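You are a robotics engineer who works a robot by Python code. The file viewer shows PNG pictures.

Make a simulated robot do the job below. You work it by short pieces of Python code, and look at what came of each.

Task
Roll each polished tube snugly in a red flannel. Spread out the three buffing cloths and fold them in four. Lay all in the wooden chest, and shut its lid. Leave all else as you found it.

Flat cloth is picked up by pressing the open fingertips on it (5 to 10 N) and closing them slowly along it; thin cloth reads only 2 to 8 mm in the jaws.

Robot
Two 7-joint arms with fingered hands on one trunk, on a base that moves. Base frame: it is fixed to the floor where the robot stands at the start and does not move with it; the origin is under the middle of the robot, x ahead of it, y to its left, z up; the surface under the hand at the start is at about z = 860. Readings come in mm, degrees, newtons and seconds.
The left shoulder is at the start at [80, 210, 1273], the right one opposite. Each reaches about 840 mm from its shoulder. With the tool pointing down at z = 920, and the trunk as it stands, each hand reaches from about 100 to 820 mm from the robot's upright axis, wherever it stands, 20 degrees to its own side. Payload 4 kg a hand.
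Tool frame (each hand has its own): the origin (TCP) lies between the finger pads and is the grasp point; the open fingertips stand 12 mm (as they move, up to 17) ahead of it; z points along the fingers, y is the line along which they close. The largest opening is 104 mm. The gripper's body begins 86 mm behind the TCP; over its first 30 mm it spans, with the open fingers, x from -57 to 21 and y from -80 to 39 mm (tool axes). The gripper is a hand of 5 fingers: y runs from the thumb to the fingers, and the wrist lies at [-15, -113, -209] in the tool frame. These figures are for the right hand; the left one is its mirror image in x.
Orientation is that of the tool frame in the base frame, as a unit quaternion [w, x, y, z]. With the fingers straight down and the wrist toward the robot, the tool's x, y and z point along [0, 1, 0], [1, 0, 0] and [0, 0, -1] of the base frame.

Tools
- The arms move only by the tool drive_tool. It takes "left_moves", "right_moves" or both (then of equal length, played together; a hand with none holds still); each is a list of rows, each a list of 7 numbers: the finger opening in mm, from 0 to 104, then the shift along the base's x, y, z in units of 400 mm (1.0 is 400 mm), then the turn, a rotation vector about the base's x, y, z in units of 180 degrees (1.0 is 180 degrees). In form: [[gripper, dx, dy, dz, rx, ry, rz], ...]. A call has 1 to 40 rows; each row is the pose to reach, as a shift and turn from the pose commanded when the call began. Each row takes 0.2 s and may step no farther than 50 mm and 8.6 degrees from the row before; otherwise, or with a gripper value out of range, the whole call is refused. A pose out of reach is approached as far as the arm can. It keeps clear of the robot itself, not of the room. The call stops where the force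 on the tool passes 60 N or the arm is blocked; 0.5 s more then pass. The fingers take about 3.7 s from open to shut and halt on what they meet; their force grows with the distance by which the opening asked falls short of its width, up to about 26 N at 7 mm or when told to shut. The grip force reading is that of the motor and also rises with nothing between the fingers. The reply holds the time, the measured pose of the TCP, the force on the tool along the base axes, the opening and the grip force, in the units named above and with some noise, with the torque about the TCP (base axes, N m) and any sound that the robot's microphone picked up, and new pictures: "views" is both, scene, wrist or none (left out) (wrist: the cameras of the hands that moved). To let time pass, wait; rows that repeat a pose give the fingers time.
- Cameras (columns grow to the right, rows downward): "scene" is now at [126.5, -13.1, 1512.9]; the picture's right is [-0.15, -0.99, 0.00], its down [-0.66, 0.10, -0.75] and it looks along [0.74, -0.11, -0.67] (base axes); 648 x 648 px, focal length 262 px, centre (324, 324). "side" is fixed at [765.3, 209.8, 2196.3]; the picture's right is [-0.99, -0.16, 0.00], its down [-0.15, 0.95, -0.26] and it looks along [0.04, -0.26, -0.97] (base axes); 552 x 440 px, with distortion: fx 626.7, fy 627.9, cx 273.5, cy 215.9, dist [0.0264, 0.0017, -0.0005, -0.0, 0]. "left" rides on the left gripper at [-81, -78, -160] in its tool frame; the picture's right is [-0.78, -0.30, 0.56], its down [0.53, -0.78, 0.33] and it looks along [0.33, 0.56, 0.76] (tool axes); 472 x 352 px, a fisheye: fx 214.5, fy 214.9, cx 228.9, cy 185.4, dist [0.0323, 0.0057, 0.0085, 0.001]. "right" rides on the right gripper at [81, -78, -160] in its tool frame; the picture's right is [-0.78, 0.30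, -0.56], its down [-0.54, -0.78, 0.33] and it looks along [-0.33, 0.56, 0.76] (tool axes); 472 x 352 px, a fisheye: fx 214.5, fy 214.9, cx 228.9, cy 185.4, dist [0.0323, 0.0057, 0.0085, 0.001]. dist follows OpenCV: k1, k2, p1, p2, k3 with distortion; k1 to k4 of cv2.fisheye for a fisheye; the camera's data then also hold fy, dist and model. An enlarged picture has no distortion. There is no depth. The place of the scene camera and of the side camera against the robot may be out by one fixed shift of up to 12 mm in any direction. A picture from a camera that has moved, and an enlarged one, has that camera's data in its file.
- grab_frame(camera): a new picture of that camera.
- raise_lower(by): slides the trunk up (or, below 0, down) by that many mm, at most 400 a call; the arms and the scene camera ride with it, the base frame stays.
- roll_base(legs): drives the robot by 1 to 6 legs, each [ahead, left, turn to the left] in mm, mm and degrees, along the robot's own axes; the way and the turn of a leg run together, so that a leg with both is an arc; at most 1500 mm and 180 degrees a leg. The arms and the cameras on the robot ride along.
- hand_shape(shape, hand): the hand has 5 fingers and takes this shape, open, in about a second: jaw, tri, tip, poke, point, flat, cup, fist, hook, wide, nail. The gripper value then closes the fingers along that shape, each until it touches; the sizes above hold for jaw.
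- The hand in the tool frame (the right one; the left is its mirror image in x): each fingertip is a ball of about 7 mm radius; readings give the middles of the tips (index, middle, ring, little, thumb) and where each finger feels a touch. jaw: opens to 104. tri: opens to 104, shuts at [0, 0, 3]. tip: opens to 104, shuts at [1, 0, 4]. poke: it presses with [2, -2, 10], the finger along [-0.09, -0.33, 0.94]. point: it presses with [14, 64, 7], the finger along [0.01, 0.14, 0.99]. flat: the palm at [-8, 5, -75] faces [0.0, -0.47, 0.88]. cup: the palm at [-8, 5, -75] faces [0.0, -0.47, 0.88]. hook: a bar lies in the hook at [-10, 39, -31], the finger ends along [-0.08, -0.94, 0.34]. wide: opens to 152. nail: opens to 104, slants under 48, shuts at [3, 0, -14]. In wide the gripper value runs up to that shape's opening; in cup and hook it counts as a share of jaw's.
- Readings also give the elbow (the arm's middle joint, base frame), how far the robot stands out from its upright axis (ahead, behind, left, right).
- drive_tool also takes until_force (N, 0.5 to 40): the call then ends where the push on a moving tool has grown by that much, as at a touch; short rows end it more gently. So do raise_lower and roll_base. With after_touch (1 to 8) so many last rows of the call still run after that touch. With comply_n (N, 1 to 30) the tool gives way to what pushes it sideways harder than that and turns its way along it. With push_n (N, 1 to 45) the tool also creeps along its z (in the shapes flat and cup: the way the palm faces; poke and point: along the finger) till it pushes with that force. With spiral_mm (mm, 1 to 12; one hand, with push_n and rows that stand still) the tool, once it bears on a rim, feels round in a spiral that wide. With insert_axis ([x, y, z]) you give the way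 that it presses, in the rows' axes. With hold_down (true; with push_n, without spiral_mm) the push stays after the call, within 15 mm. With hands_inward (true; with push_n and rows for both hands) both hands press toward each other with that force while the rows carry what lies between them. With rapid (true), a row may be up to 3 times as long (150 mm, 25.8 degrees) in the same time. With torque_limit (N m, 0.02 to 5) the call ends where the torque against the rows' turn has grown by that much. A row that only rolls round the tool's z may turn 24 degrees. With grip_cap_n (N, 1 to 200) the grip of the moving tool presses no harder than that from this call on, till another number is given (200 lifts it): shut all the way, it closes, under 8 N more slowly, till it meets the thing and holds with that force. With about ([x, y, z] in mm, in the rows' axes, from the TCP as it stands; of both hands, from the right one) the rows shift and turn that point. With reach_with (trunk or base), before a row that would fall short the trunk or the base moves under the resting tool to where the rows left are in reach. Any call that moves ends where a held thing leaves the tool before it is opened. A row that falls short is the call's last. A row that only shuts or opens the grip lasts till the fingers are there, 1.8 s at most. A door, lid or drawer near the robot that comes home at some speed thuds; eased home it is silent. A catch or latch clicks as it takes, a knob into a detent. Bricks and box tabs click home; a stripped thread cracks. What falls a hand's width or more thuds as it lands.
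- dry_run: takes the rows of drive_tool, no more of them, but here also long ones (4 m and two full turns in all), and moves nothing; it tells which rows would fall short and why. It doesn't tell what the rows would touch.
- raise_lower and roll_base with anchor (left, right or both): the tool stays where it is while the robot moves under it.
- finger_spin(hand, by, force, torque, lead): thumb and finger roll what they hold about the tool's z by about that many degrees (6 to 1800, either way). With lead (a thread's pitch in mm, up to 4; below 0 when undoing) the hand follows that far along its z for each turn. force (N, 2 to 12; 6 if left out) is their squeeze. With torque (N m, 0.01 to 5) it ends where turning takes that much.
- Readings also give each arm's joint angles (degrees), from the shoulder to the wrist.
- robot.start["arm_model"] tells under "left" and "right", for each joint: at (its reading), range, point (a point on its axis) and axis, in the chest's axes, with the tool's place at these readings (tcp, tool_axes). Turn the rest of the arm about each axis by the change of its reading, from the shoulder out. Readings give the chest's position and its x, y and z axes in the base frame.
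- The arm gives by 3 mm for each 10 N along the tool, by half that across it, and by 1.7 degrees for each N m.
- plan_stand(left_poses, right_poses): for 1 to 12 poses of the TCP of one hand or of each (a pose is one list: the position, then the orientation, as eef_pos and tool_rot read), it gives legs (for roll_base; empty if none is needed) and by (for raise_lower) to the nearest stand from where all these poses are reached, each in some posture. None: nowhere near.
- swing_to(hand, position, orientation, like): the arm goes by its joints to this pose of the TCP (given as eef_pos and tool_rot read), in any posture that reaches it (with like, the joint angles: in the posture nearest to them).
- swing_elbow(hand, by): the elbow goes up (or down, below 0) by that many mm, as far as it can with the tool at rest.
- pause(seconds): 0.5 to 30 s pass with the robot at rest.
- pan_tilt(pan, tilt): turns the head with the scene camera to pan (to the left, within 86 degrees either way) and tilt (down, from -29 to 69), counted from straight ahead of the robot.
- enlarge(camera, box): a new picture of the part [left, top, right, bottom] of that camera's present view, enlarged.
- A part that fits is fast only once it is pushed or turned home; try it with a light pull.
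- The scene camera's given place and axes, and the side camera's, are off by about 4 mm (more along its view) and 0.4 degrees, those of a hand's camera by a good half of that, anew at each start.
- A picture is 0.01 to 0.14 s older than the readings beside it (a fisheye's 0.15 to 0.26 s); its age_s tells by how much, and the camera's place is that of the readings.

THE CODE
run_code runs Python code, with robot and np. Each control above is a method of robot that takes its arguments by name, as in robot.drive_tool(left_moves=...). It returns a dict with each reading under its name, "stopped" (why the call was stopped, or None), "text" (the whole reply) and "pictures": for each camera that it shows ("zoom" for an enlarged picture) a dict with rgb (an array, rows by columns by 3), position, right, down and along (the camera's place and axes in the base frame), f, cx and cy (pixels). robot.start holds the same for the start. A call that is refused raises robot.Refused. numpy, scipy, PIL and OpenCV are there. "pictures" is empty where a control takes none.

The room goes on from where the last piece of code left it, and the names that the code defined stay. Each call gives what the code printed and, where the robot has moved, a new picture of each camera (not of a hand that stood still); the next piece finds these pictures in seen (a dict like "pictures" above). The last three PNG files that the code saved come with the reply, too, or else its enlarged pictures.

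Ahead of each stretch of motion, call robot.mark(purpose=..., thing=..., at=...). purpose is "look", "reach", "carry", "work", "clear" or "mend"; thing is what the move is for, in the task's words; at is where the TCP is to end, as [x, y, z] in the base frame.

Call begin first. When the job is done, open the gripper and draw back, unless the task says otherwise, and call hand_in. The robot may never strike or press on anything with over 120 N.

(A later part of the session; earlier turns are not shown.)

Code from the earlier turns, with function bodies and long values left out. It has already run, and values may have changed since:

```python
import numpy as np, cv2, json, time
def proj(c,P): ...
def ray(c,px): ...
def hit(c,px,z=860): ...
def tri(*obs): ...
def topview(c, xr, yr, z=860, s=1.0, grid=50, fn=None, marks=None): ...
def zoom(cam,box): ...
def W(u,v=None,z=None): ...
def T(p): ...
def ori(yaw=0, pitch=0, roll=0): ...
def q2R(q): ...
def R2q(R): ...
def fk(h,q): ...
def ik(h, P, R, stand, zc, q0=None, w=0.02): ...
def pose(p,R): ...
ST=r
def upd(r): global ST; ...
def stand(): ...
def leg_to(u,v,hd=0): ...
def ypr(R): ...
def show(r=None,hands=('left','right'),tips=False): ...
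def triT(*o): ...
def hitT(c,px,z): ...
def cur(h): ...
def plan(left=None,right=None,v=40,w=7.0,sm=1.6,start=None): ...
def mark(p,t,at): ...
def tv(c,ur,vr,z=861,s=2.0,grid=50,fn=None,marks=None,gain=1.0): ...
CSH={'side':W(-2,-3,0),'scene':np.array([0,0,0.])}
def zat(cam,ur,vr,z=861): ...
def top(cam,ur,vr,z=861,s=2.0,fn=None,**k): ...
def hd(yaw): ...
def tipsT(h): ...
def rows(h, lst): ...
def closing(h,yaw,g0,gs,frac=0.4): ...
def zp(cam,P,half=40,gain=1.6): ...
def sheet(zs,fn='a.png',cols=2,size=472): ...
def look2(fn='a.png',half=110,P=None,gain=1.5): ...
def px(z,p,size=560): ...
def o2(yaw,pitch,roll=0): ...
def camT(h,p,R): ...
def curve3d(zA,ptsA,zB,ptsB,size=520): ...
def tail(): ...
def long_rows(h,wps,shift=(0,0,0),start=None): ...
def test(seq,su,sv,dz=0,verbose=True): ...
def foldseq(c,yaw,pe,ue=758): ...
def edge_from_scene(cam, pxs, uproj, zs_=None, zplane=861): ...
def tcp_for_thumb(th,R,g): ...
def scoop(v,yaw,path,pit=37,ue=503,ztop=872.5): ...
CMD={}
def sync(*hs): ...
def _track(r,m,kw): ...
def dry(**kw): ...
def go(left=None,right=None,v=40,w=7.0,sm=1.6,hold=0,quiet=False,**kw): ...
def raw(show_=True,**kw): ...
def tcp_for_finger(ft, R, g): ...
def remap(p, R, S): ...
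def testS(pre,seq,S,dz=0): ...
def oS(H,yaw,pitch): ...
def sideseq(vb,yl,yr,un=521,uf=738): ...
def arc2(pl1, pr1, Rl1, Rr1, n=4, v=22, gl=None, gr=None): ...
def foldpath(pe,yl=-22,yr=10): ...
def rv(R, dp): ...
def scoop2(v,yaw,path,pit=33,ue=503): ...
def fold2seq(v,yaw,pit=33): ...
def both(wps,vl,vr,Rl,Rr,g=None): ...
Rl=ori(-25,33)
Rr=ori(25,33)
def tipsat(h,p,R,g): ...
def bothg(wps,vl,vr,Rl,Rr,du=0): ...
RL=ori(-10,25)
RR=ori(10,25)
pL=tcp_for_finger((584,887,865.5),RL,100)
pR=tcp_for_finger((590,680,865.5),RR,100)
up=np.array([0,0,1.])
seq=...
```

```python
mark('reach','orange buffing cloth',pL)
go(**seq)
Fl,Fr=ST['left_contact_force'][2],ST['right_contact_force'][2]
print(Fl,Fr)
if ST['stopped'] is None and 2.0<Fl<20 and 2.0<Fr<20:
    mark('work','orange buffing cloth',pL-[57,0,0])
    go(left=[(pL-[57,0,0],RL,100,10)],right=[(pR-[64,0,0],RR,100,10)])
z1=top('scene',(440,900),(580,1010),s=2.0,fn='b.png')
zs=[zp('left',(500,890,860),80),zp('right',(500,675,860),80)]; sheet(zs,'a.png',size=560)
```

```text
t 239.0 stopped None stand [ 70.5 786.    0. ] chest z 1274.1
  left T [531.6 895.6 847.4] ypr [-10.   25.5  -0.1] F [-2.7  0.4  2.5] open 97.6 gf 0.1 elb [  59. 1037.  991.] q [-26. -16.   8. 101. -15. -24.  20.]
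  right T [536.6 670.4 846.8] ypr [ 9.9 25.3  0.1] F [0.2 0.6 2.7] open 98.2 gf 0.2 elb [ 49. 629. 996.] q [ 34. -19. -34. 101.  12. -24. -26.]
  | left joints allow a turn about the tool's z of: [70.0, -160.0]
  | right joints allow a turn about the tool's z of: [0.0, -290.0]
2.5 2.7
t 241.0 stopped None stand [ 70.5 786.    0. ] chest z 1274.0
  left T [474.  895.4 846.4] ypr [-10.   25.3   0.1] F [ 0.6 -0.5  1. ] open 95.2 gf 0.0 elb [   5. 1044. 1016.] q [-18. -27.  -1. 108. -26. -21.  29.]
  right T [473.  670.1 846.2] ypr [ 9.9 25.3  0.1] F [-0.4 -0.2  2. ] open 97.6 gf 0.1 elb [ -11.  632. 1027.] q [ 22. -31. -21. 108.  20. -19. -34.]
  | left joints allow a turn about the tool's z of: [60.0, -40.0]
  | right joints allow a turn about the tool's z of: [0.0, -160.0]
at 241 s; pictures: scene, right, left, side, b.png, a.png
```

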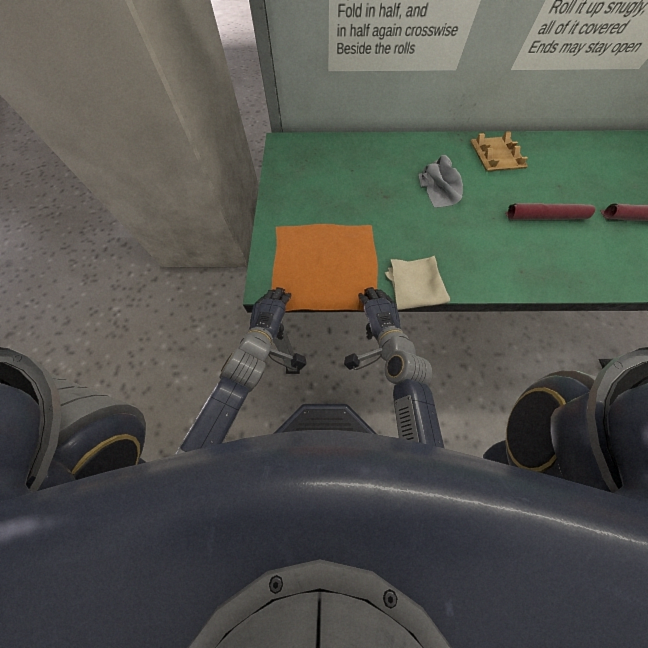

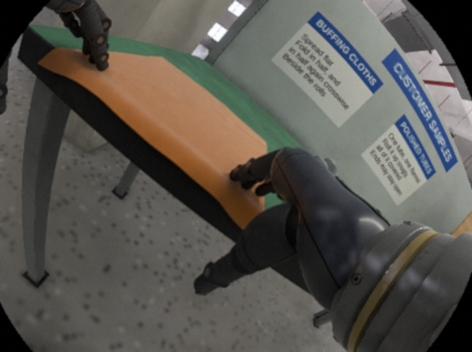

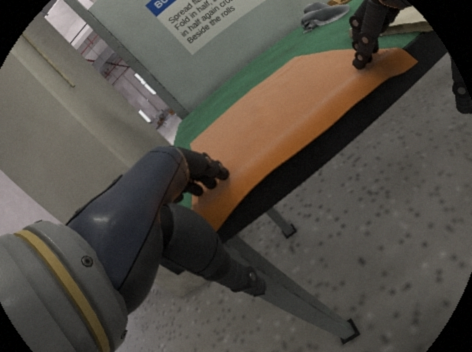

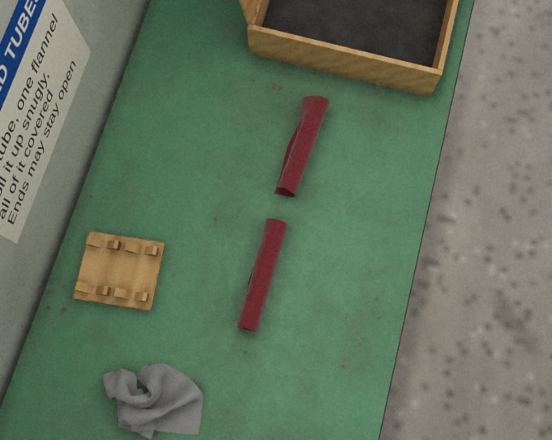

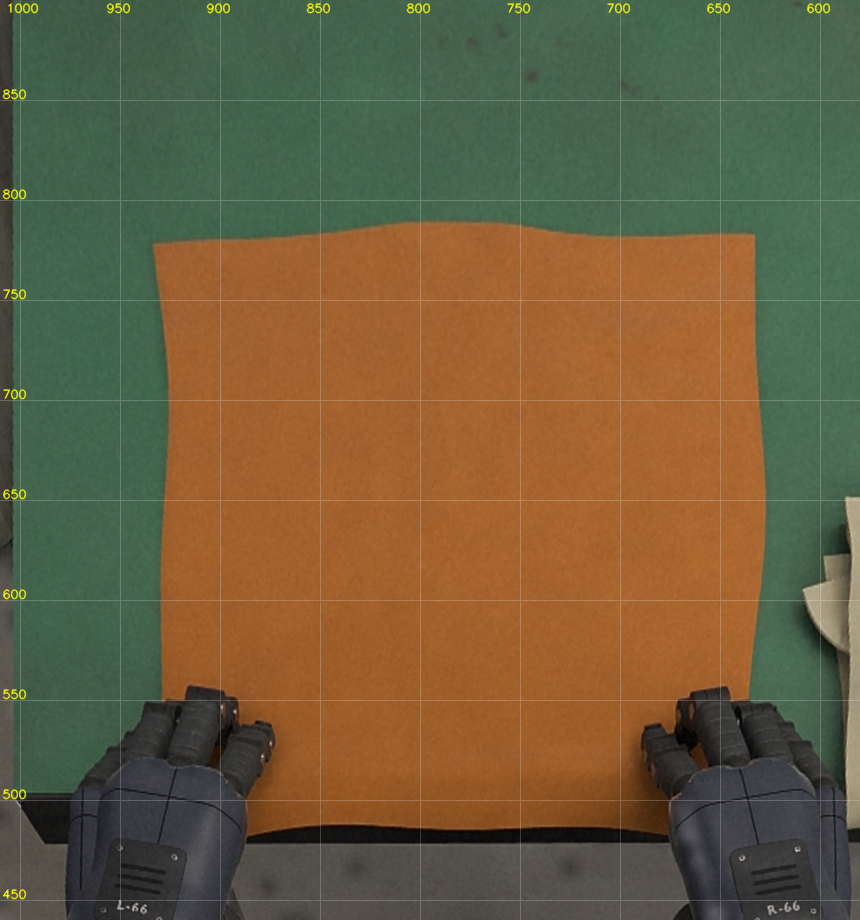

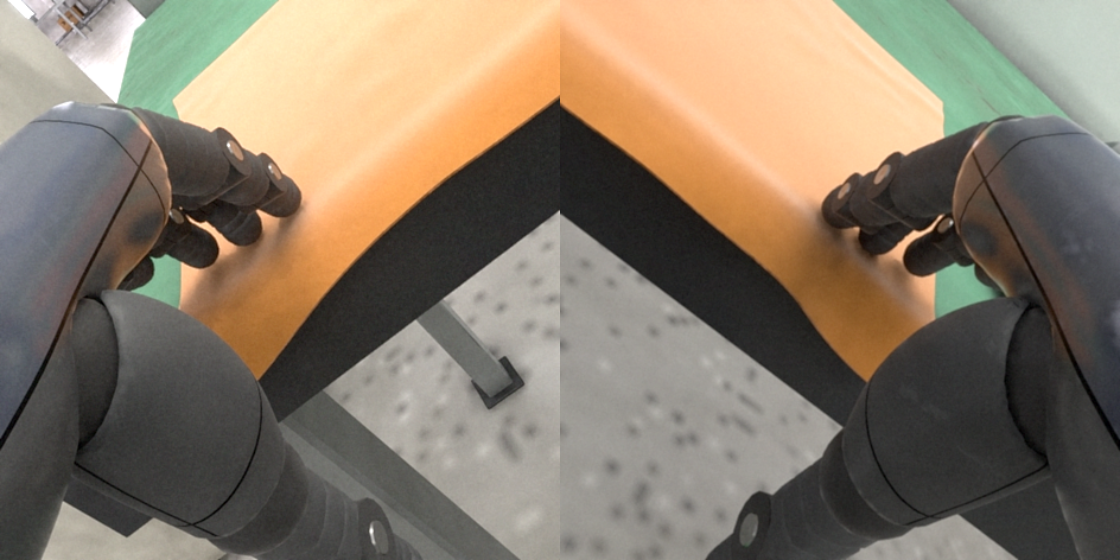

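```python
k=zs[0]['rgb'].shape[1]/560
print(edge_from_scene(zs[0],[(262*k,378*k),(300*k,322*k)],482,z1))
print(edge_from_scene(zs[0],[(370*k,245*k),(450*k,175*k)],486,z1))
print(edge_from_scene(zs[1],[(305*k,380*k),(270*k,345*k)],482,z1))
print(edge_from_scene(zs[1],[(230*k,290*k),(150*k,225*k)],485,z1))
print(tipsT('left'),tipsT('right'))
sheet([zp('left',(490,665,855),40),zp('right',(490,900,855),40)],'a.png',size=560)
```

```text
[[492.7 917.6 839.8]
 [486.9 893.4 851.3]]
[[488.6 862.6 856. ]
 [487.4 833.  858.2]]
[[492.2 645.9 840.8]
 [490.5 663.1 844.3]]
[[490.  684.5 851.3]
 [489.6 714.8 852. ]]
[[524.7 879.2 867.6]
 [527.7 897.2 869.4]
 [530.7 914.  869.8]
 [520.2 930.2 885.1]
 [424.1 904.3 820.4]] [[524.2 685.2 866.7]
 [527.4 668.3 867.2]
 [529.1 651.3 869.9]
 [523.2 635.5 886.6]
 [422.1 661.2 819.4]]
at 241 s; pictures: a.png
```

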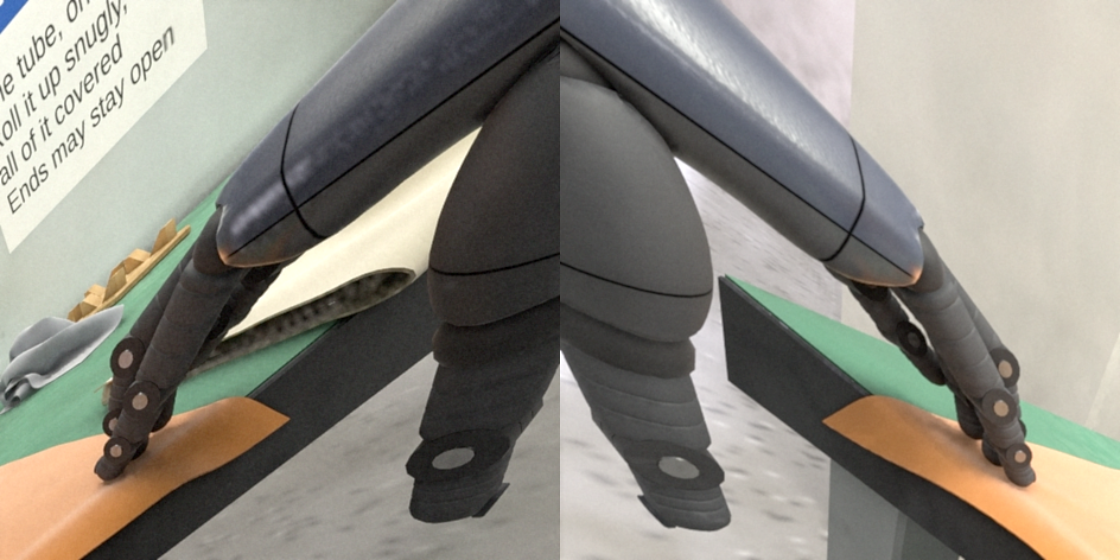

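```python
vL,vR=897,670
pA=((-36,827,78,18),(-10,830,70,10))
pB=((-10.5,840,58,6),(-14,851,46,6),(-14,862,38,6),(-10,871,32,6))
def thumbv(vthumb,yaw,path): return scoop2(vthumb,yaw,path)
l0=[(CMD['left'][0]+[4,0,7],ori(-10,26),96,10)]; r0=[(CMD['right'][0]+[4,0,7],ori(10,26),96,10)]
seq=dict(left=l0+scoop2(vL,-10,pA+pB),right=r0+scoop2(vR,10,pA+pB))
for w_ in seq['left']: print(np.round(w_[0]),w_[2],tipsat('left',w_[0],w_[1],w_[2])[[0,1,4]].tolist())
dry(**seq)
```

```text
[479. 896. 852.] 96 [[528.0, 882.0, 873.0], [531.0, 898.0, 872.0], [430.0, 905.0, 825.0]]
[504. 890. 855.] 78 [[543.0, 878.0, 877.0], [546.0, 894.0, 876.0], [466.0, 897.0, 827.0]]
[527. 891. 855.] 70 [[562.0, 879.0, 875.0], [565.0, 895.0, 875.0], [492.0, 897.0, 830.0]]
[521. 892. 862.] 58 [[552.0, 880.0, 879.0], [555.0, 897.0, 878.0], [492.0, 897.0, 840.0]]
[513. 893. 870.] 46 [[538.0, 882.0, 883.0], [542.0, 899.0, 883.0], [489.0, 897.0, 851.0]]
[509. 893. 879.] 38 [[532.0, 883.0, 890.0], [535.0, 900.0, 889.0], [489.0, 897.0, 862.0]]
[511. 894. 886.] 32 [[531.0, 884.0, 895.0], [534.0, 901.0, 895.0], [493.0, 897.0, 871.0]]
15 rows: every row is in reach
at 241 s; pictures: scene, side
```

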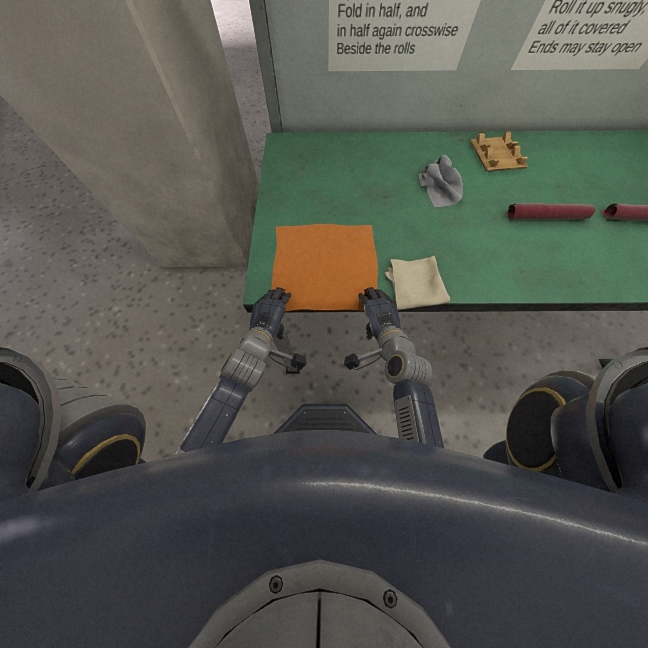

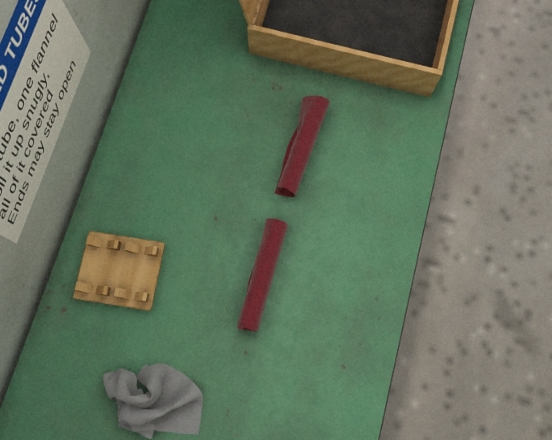

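```python
mark('reach','orange buffing cloth',(510,894,884))
go(left=l0+scoop2(vL,-10,pA),right=r0+scoop2(vR,10,pA),sm=1.0)
print(tipsT('left')[[0,4]],tipsT('right')[[0,4]])
zs=[zp('left',(492,897,845),60),zp('right',(492,670,845),60),zp('right',(492,897,845),30),zp('left',(492,670,845),30)]; sheet(zs,'a.png',size=460)
```

```text
t 243.1 stopped None stand [ 70.5 786.1   0. ] chest z 1274.0
  left T [526.2 890.5 856. ] ypr [-10.   32.8   0.1] F [-1.7 -0.7 -2.9] open 70.2 gf 0.1 elb [  35. 1025.  999.] q [-14. -20.  -2. 101. -30. -13.  30.]
  right T [526.  675.1 855.8] ypr [ 9.9 32.9 -0.2] F [-0.1 -1.2  0.4] open 70.3 gf 0.0 elb [  23.  610. 1004.] q [ 19. -22. -22. 101.  23. -12. -34.]
  | left joints allow a turn about the tool's z of: [0.0, 0.0]
  | right joints allow a turn about the tool's z of: [0.0, -180.0]
[[561.8 878.2 875.9]
 [493.8 895.9 831.1]] [[560.6 686.9 874.7]
 [493.7 669.4 830.8]]
at 243 s; pictures: scene, right, left, side, a.png
```

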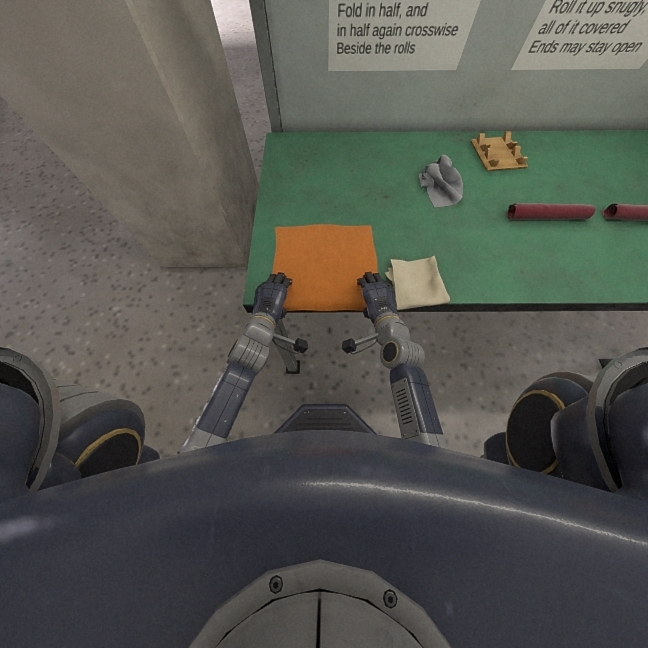

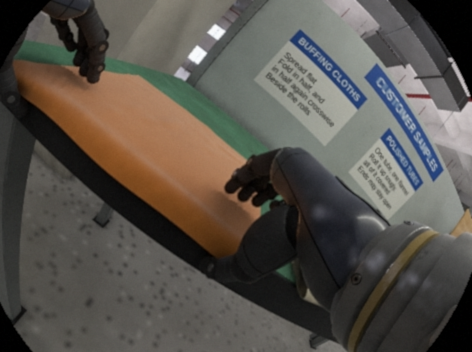

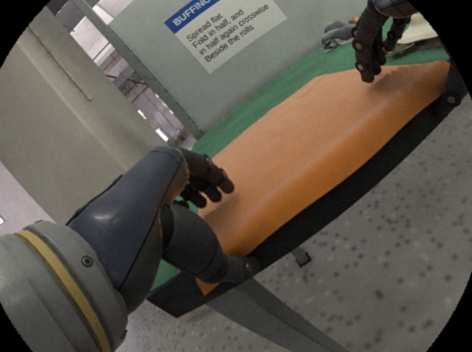

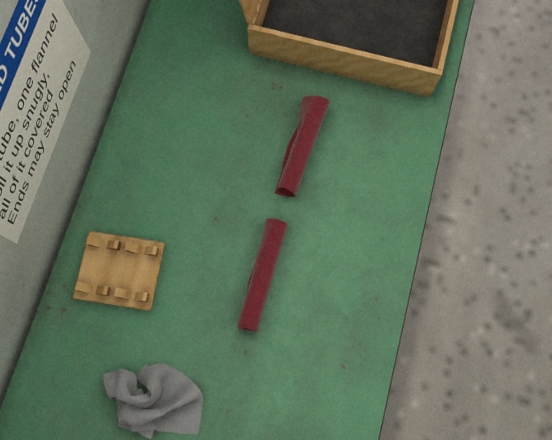

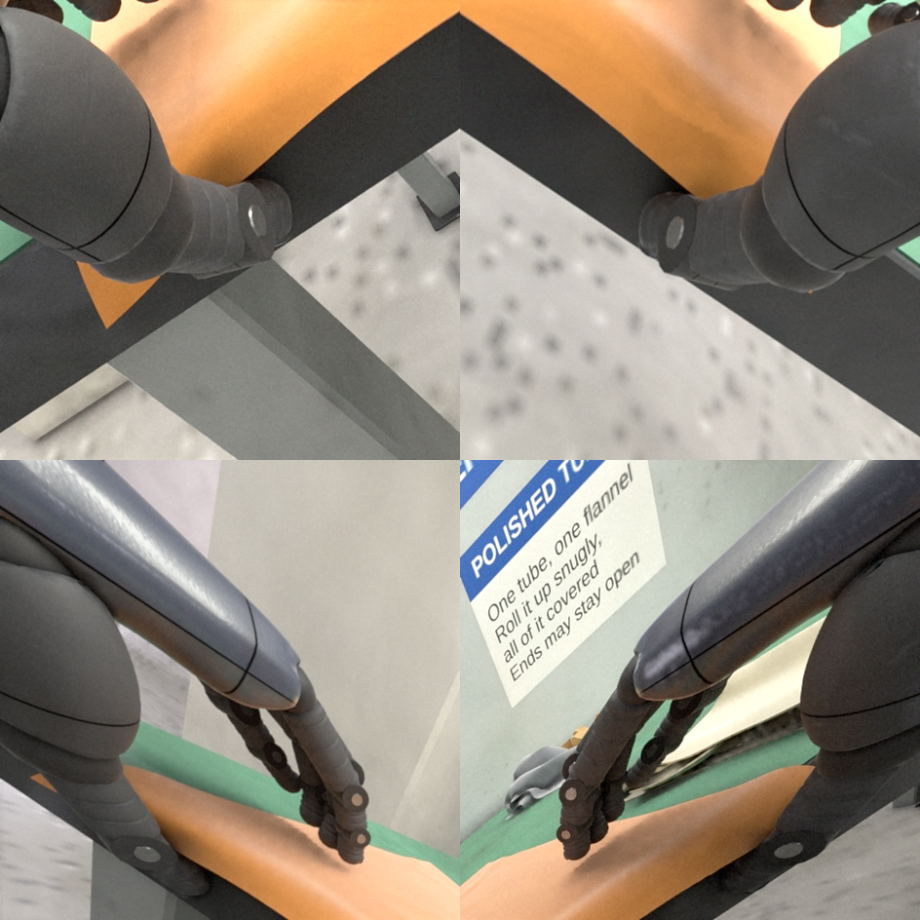

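```python
A=zp('left',(492,885,845),35,2.2); B=zp('right',(492,885,845),18,2.2); C=zp('right',(492,680,845),35,2.2); D=zp('left',(492,680,845),18,2.2)
def drawpts(z,pts,col=(0,255,255)):
    im=z['img'].copy()
    for p in pts:
        q=proj(z,W(p)); cv2.drawMarker(im,(int(q[0]),int(q[1])),col,cv2.MARKER_CROSS,8,1)
    return im
sheet([drawpts(A,[tipsT('left')[4]]),drawpts(B,[tipsT('left')[4]]),drawpts(C,[tipsT('right')[4]]),drawpts(D,[tipsT('right')[4]])],'a.png',size=520)
```

```text
at 243 s; pictures: a.png
```

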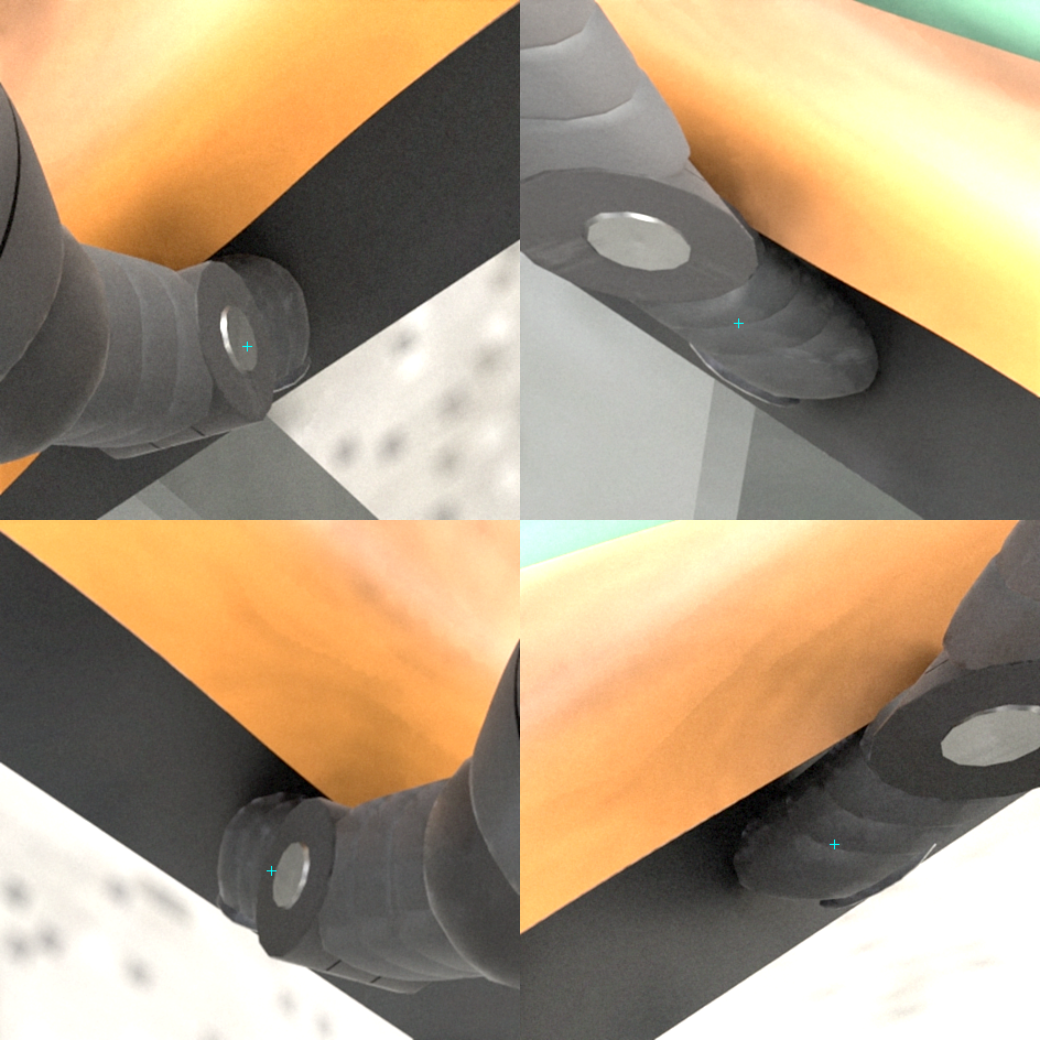

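```python
pB=((-10.5,841,58,5),(-13,852,46,5),(-13.5,862,38,5),(-10,871,32,5))
go(left=scoop2(vL,-10,pB),right=scoop2(vR,10,pB),sm=1.0)
print(tipsT('left')[[0,4]],tipsT('right')[[0,4]])
zs=[zp('left',(495,897,875),55),zp('right',(495,670,875),55),zp('right',(495,897,875),25),zp('left',(495,670,875),25)]; sheet(zs,'a.png',size=480)
```

```text
t 245.4 stopped None stand [ 70.5 786.    0. ] chest z 1274.3
  left T [510.3 893.9 886.1] ypr [-10.   32.8   0.1] F [-1.6 -0.9 -2.2] open 31.3 gf 0.1 elb [  22. 1041. 1007.] q [-20. -23.   1. 108. -28. -17.  30.]
  right T [510.  672.8 886.1] ypr [ 9.9 32.9 -0.2] F [-0.2 -0.2 -1.5] open 32.2 gf 0.1 elb [   6.  619. 1015.] q [ 20. -27. -22. 108.  21. -16. -33.]
  | left joints allow a turn about the tool's z of: [60.0, -40.0]
  | right joints allow a turn about the tool's z of: [0.0, -160.0]
[[529.9 884.8 894.3]
 [492.8 897.3 871.1]] [[529.5 683.  894.3]
 [492.1 669.9 872.1]]
at 246 s; pictures: scene, right, left, side, a.png
```

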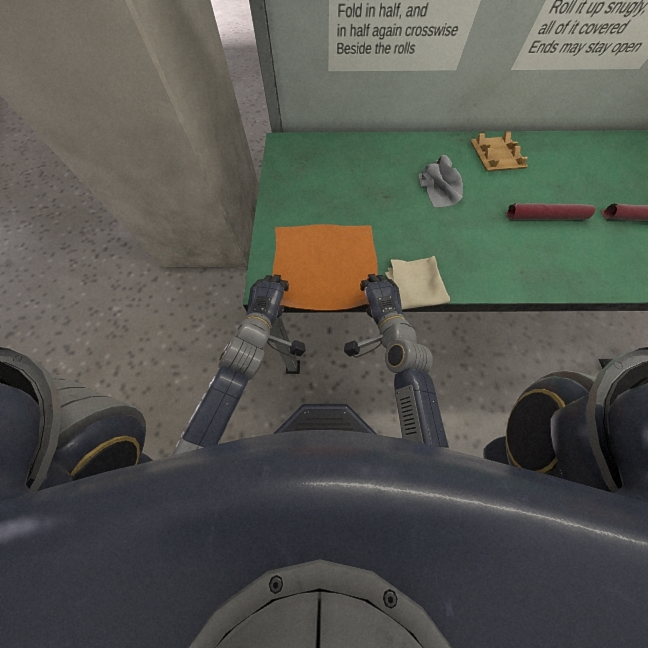

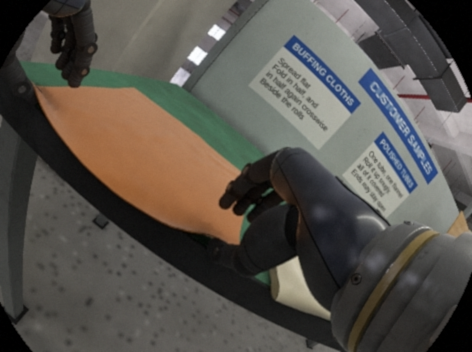

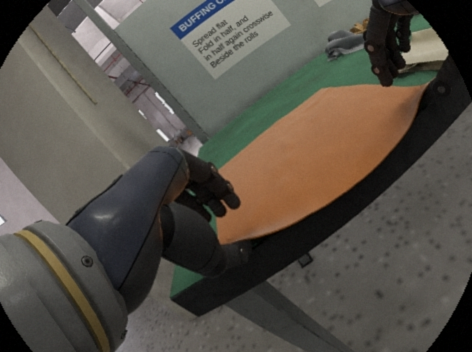

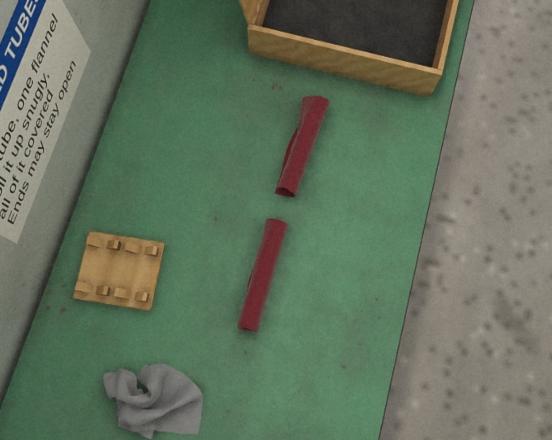

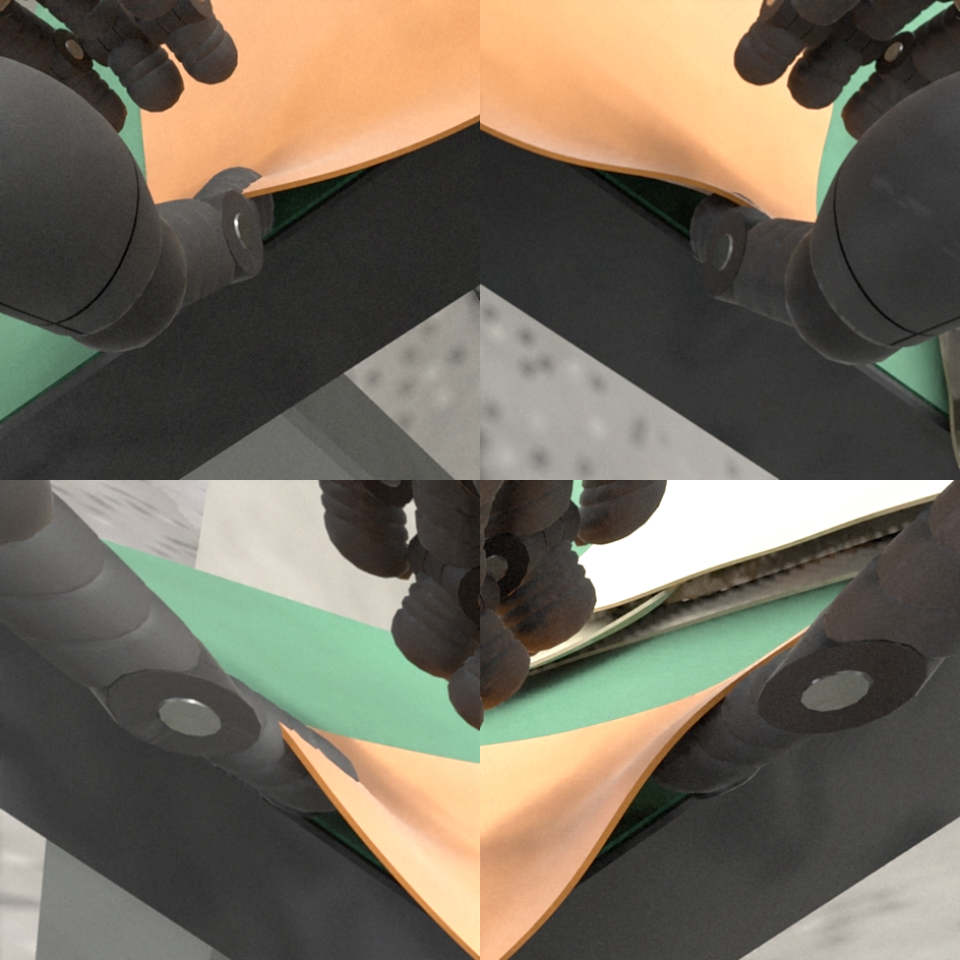

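```python
RL=ori(-10,33); RR=ori(10,33)
sl_=scoop2(vL,-10,((0,872,30,5),)); sr_=scoop2(vR,10,((0,872,30,5),))
go(left=sl_+[((509,vL-1.5,878),RL,0,5)],right=sr_+[((508,vR+1.5,878),RR,0,5)],sm=1.0,hold=3,grip_cap_n=18)
print(tipsT('left')[[0,1,4]],tipsT('right')[[0,1,4]])
zs=[zp('left',(505,897,878),55),zp('right',(505,670,878),55),zp('right',(505,897,878),25),zp('left',(505,670,878),25)]; sheet(zs,'a.png',size=480)
```

```text
t 248.6 stopped None stand [ 70.5 786.    0. ] chest z 1273.9
  left T [508.7 895.4 878.2] ypr [-10.   32.8   0.1] F [-1.7 -0.8 -2.5] open 0.0 gf 18.1 elb [  19. 1038. 1008.] q [-18. -24.   1. 107. -29. -16.  31.]
  right T [507.2 670.9 878.7] ypr [ 9.9 32.9 -0.2] F [ 1.3  0.7 -2.1] open 0.0 gf 17.6 elb [   3.  616. 1015.] q [ 18. -27. -21. 107.  24. -15. -36.]
  | left_mean force: [-1.88, -0.52, -2.22]
  | right_mean force: [1.28, 0.45, -2.03]
  | left joints allow a turn about the tool's z of: [60.0, -20.0]
  | right joints allow a turn about the tool's z of: [0.0, -170.0]
[[513.2 887.4 876.1]
 [514.2 904.2 875.5]
 [505.2 896.  871.9]] [[513.3 676.  877.4]
 [512.6 659.3 875.5]
 [504.6 668.8 872.3]]
at 249 s; pictures: scene, right, left, side, a.png
```

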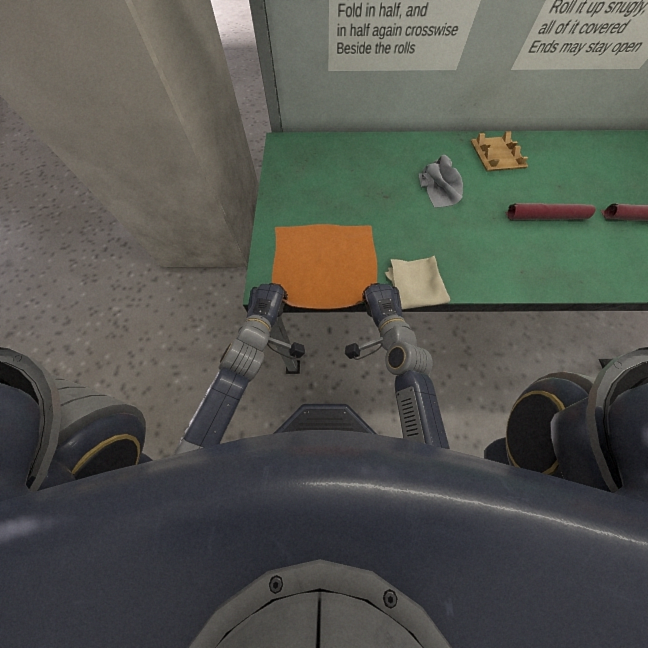

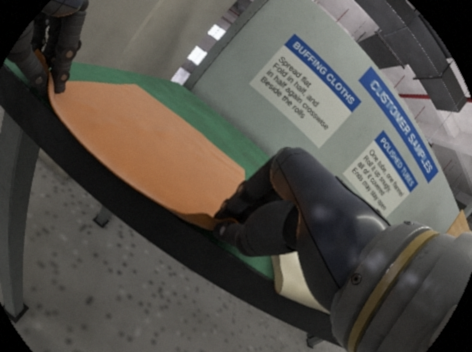

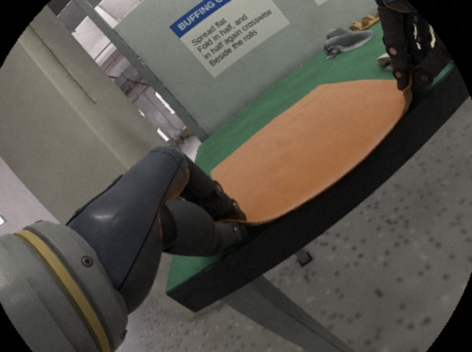

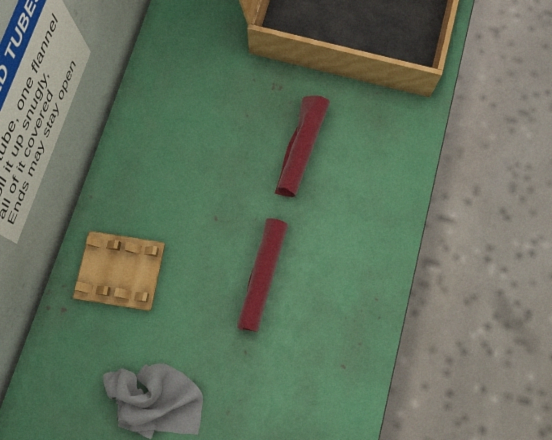

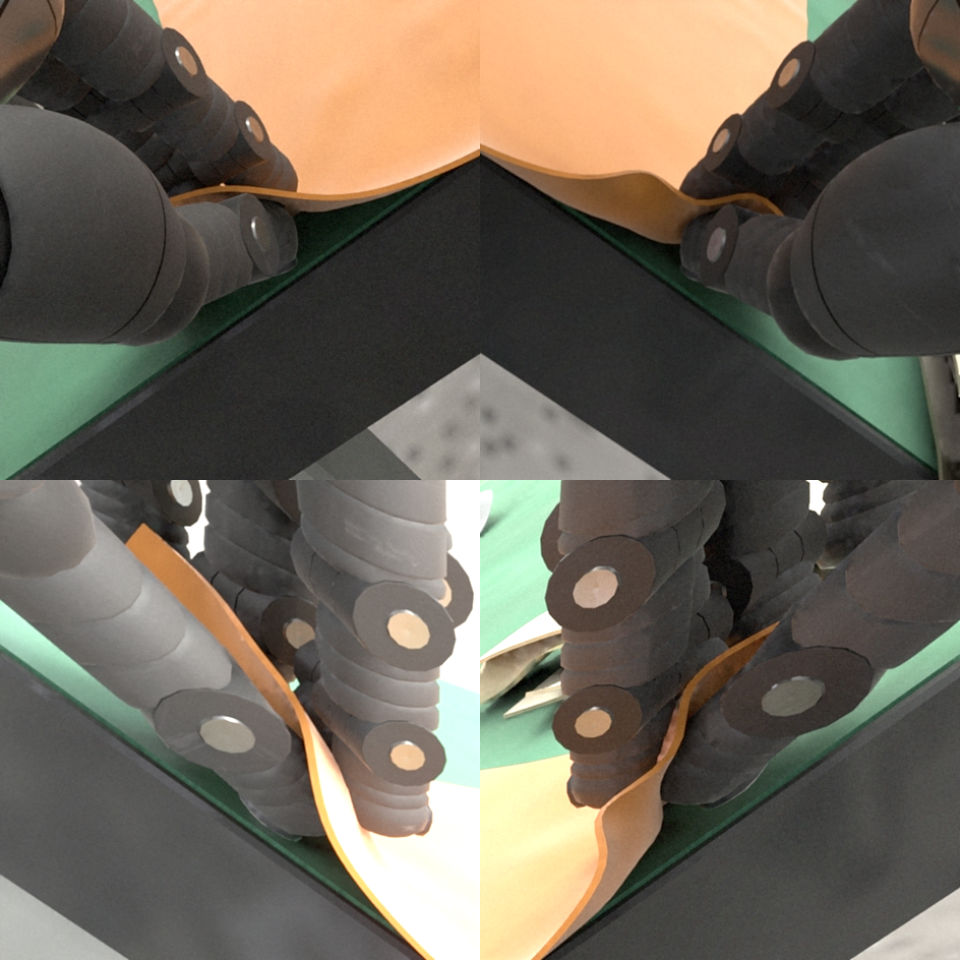

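```python
mark('work','orange buffing cloth',(605,894,1185))
seq=dict(left=[((516,894.5,915),RL,None,14),((560,894,1050),ori(-10,29),None,28),((600,894,1185),ori(-10,25),None,28)],
         right=[((515,672,915),RR,None,14),((560,673,1050),ori(10,29),None,28),((600,673,1185),ori(10,25),None,28)])
dry(**seq)
VB=800
S=(260,VB-420,57)
pre={h:[(w_[0],w_[1]) for w_ in seq[h]] for h in seq}
sq=dict(left=[((505,VB+12,1150),oS(90,-25,25)),((505,VB-100,1045),oS(90,-25,25)),((505,VB-175,978),oS(90,-25,20)),((513,VB-75,930),oS(90,-22,-24)),((516,VB-25,888),oS(90,-22,-40))],
        right=[((726,VB+12,1150),oS(90,5,25)),((726,VB-100,1045),oS(90,5,25)),((726,VB-175,978),oS(90,5,20)),((731,VB-75,930),oS(90,10,-24)),((734,VB-25,888),oS(90,10,-40))])
print(testS(pre,sq,S))
```

```text
15 rows: every row is in reach
every row is in reach
at 249 s; pictures: scene, side
```

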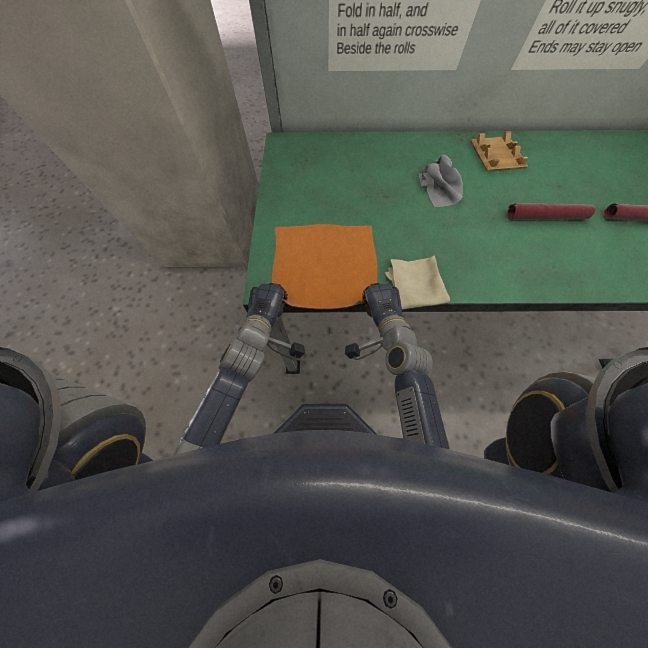

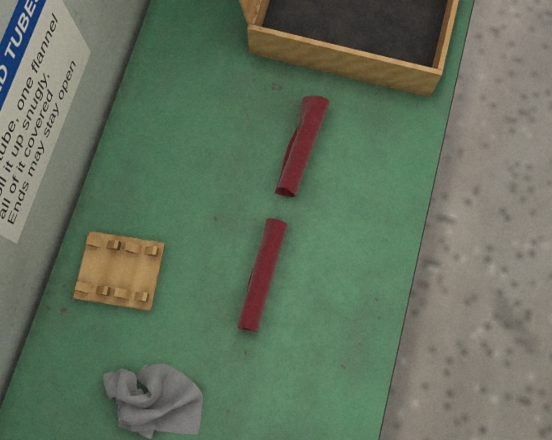

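```python
go(**seq)
zs=[zp('left',(600,800,1100),150),zp('right',(600,770,1100),150),zp('right',(600,894,1185),35),zp('left',(600,673,1185),35)]; sheet(zs,'a.png',size=480)
```

```text
t 252.8 stopped None stand [ 70.5 786.1   0. ] chest z 1274.1
  left T [ 600.   893.1 1185.4] ypr [-10.1  25.1  -0.2] F [-1.8 -1.2 -2.2] open 0.0 gf 17.2 elb [ 323.  910. 1042.] q [-25.  43.  15. 119.  -8. -98.  -9.]
  right T [ 599.7  672.7 1184.6] ypr [ 9.8 25.3  0. ] F [ 0.3 -0.8 -0.6] open 0.0 gf 17.9 elb [ 350.  471. 1075.] q [ 24.  51. -41. 119.  18. -94.  27.]
  | left joints allow a turn about the tool's z of: [220.0, -160.0]
  | right joints allow a turn about the tool's z of: [40.0, -220.0]
at 253 s; pictures: scene, right, left, side, a.png
```

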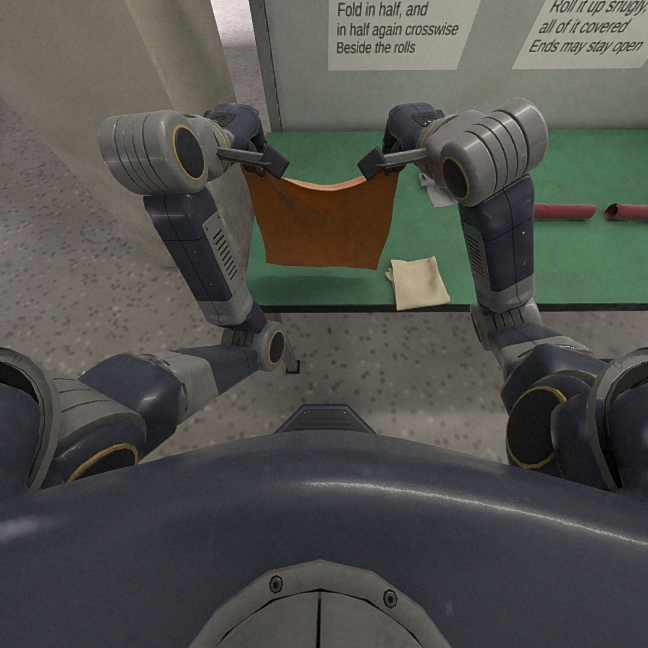

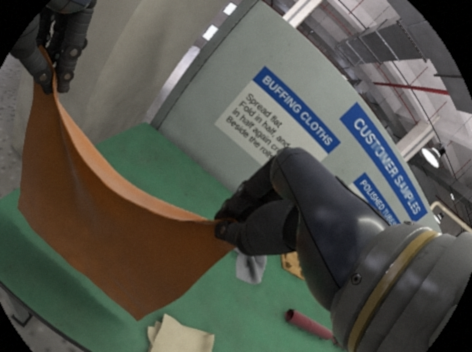

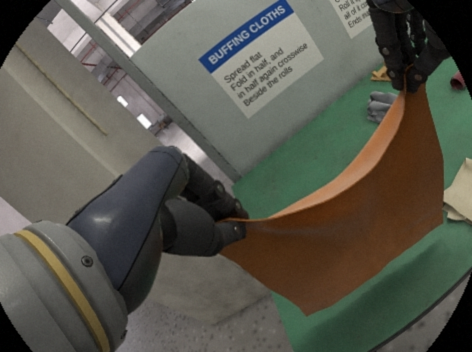

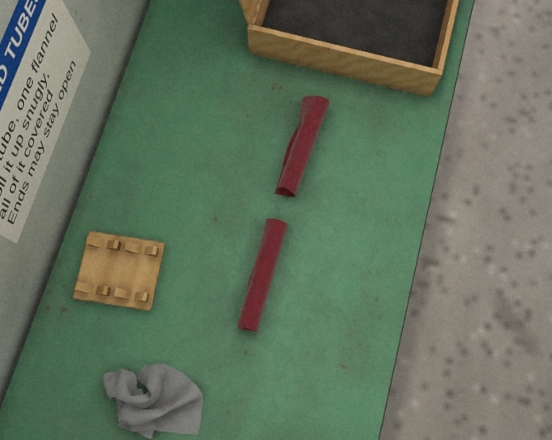

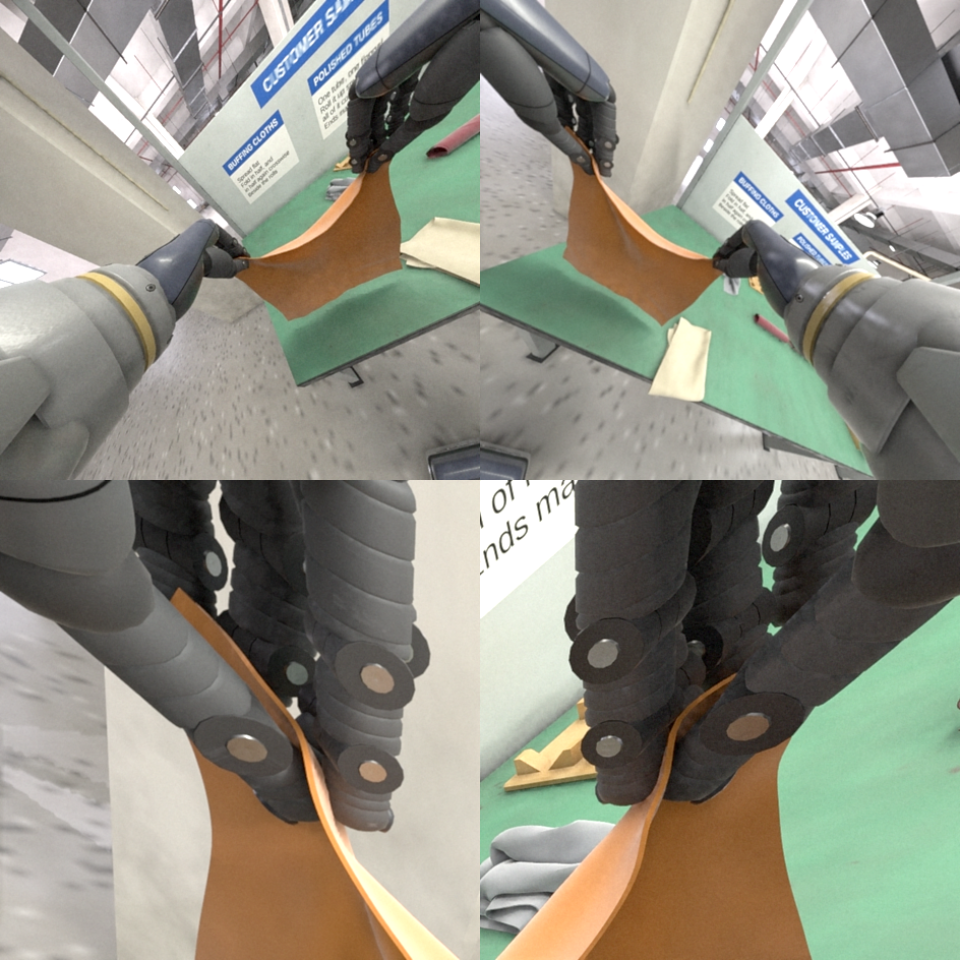

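```python
cl,cr=seen['left'],seen['right']; cs=dict(seen['scene']); cs['position']=cs['position']+CSH['scene']
print('bottom left ',triT((cl,(309,315.5)),(cr,(19,208)),(cs,(266.5,263))))
print('bottom right',triT((cl,(443,222.5)),(cr,(137.5,319.5)),(cs,(377,269))))
print(edge_from_scene(cl,[(345,185)],600,cs))
zA=zp('left',(600,783,1165),80); zB=zp('scene',(600,783,1165),60); zC=zp('right',(600,783,1165),80); sheet([zA,zB,zC],'a.png',cols=3,size=520)
```

```text
bottom left  (array([607.3, 937.3, 906.4]), array([2. , 2.5, 0.9]))
bottom right (array([584.2, 643.7, 908.1]), array([1.8, 2.3, 1.8]))
[[-138.  1044.  1930.3]]
at 255 s; pictures: a.png
```

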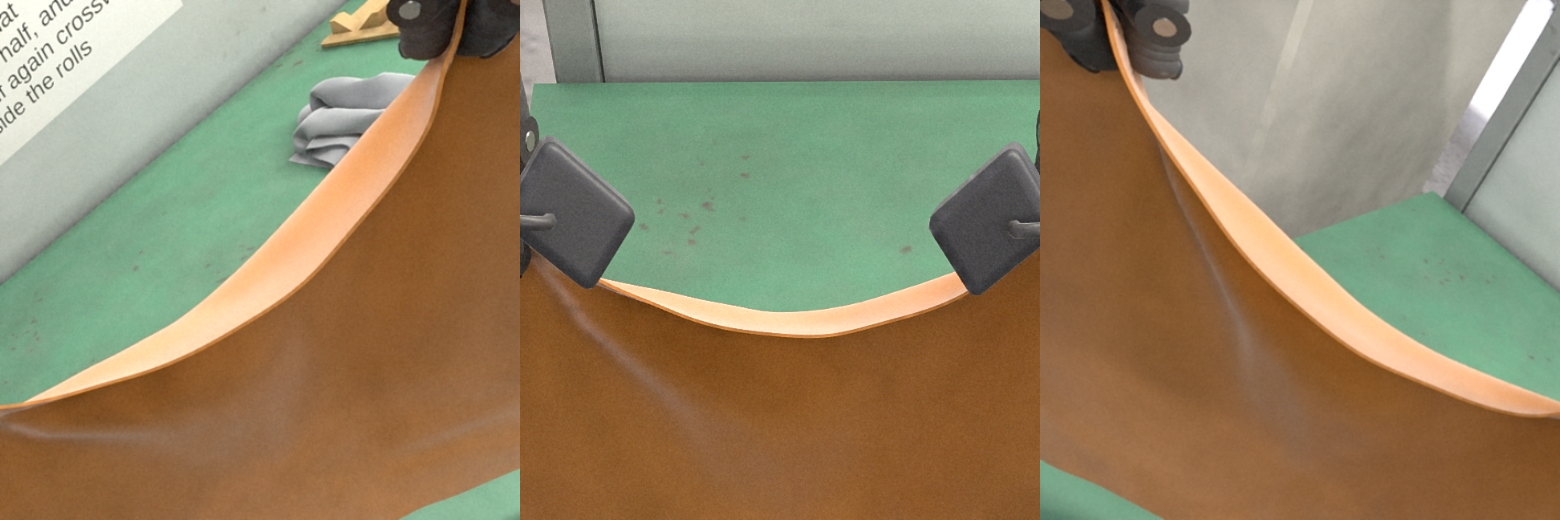

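```python
mark('work','orange buffing cloth',(518,VB+10,1152))
r=upd(robot.roll_base(legs=[leg_to(*S)])); sync(); show()
sq=arc2((518,VB+10,1153),(740,VB+10,1153),oS(90,-25,25),oS(90,5,25),v=20)
dry(**sq)
```

```text
t 257.9 stopped None stand [253.5 377.6  56.9] chest z 1274.1
  left T [ 455.6  880.8 1184.9] ypr [46.6 25.2 -0.2] F [ 0.9  0.2 -2.9] open 0.0 gf 18.0 elb [ 292.  657. 1042.] q [-25.  43.  15. 119.  -8. -98.  -9.]
  right T [ 640.4  759.5 1184.8] ypr [66.6 25.3 -0.1] F [-1.1 -0.6  0. ] open 0.0 gf 17.5 elb [ 673.  440. 1075.] q [ 24.  51. -41. 119.  18. -94.  27.]
8 rows: every row is in reach
at 258 s; pictures: scene, right, left, side
```

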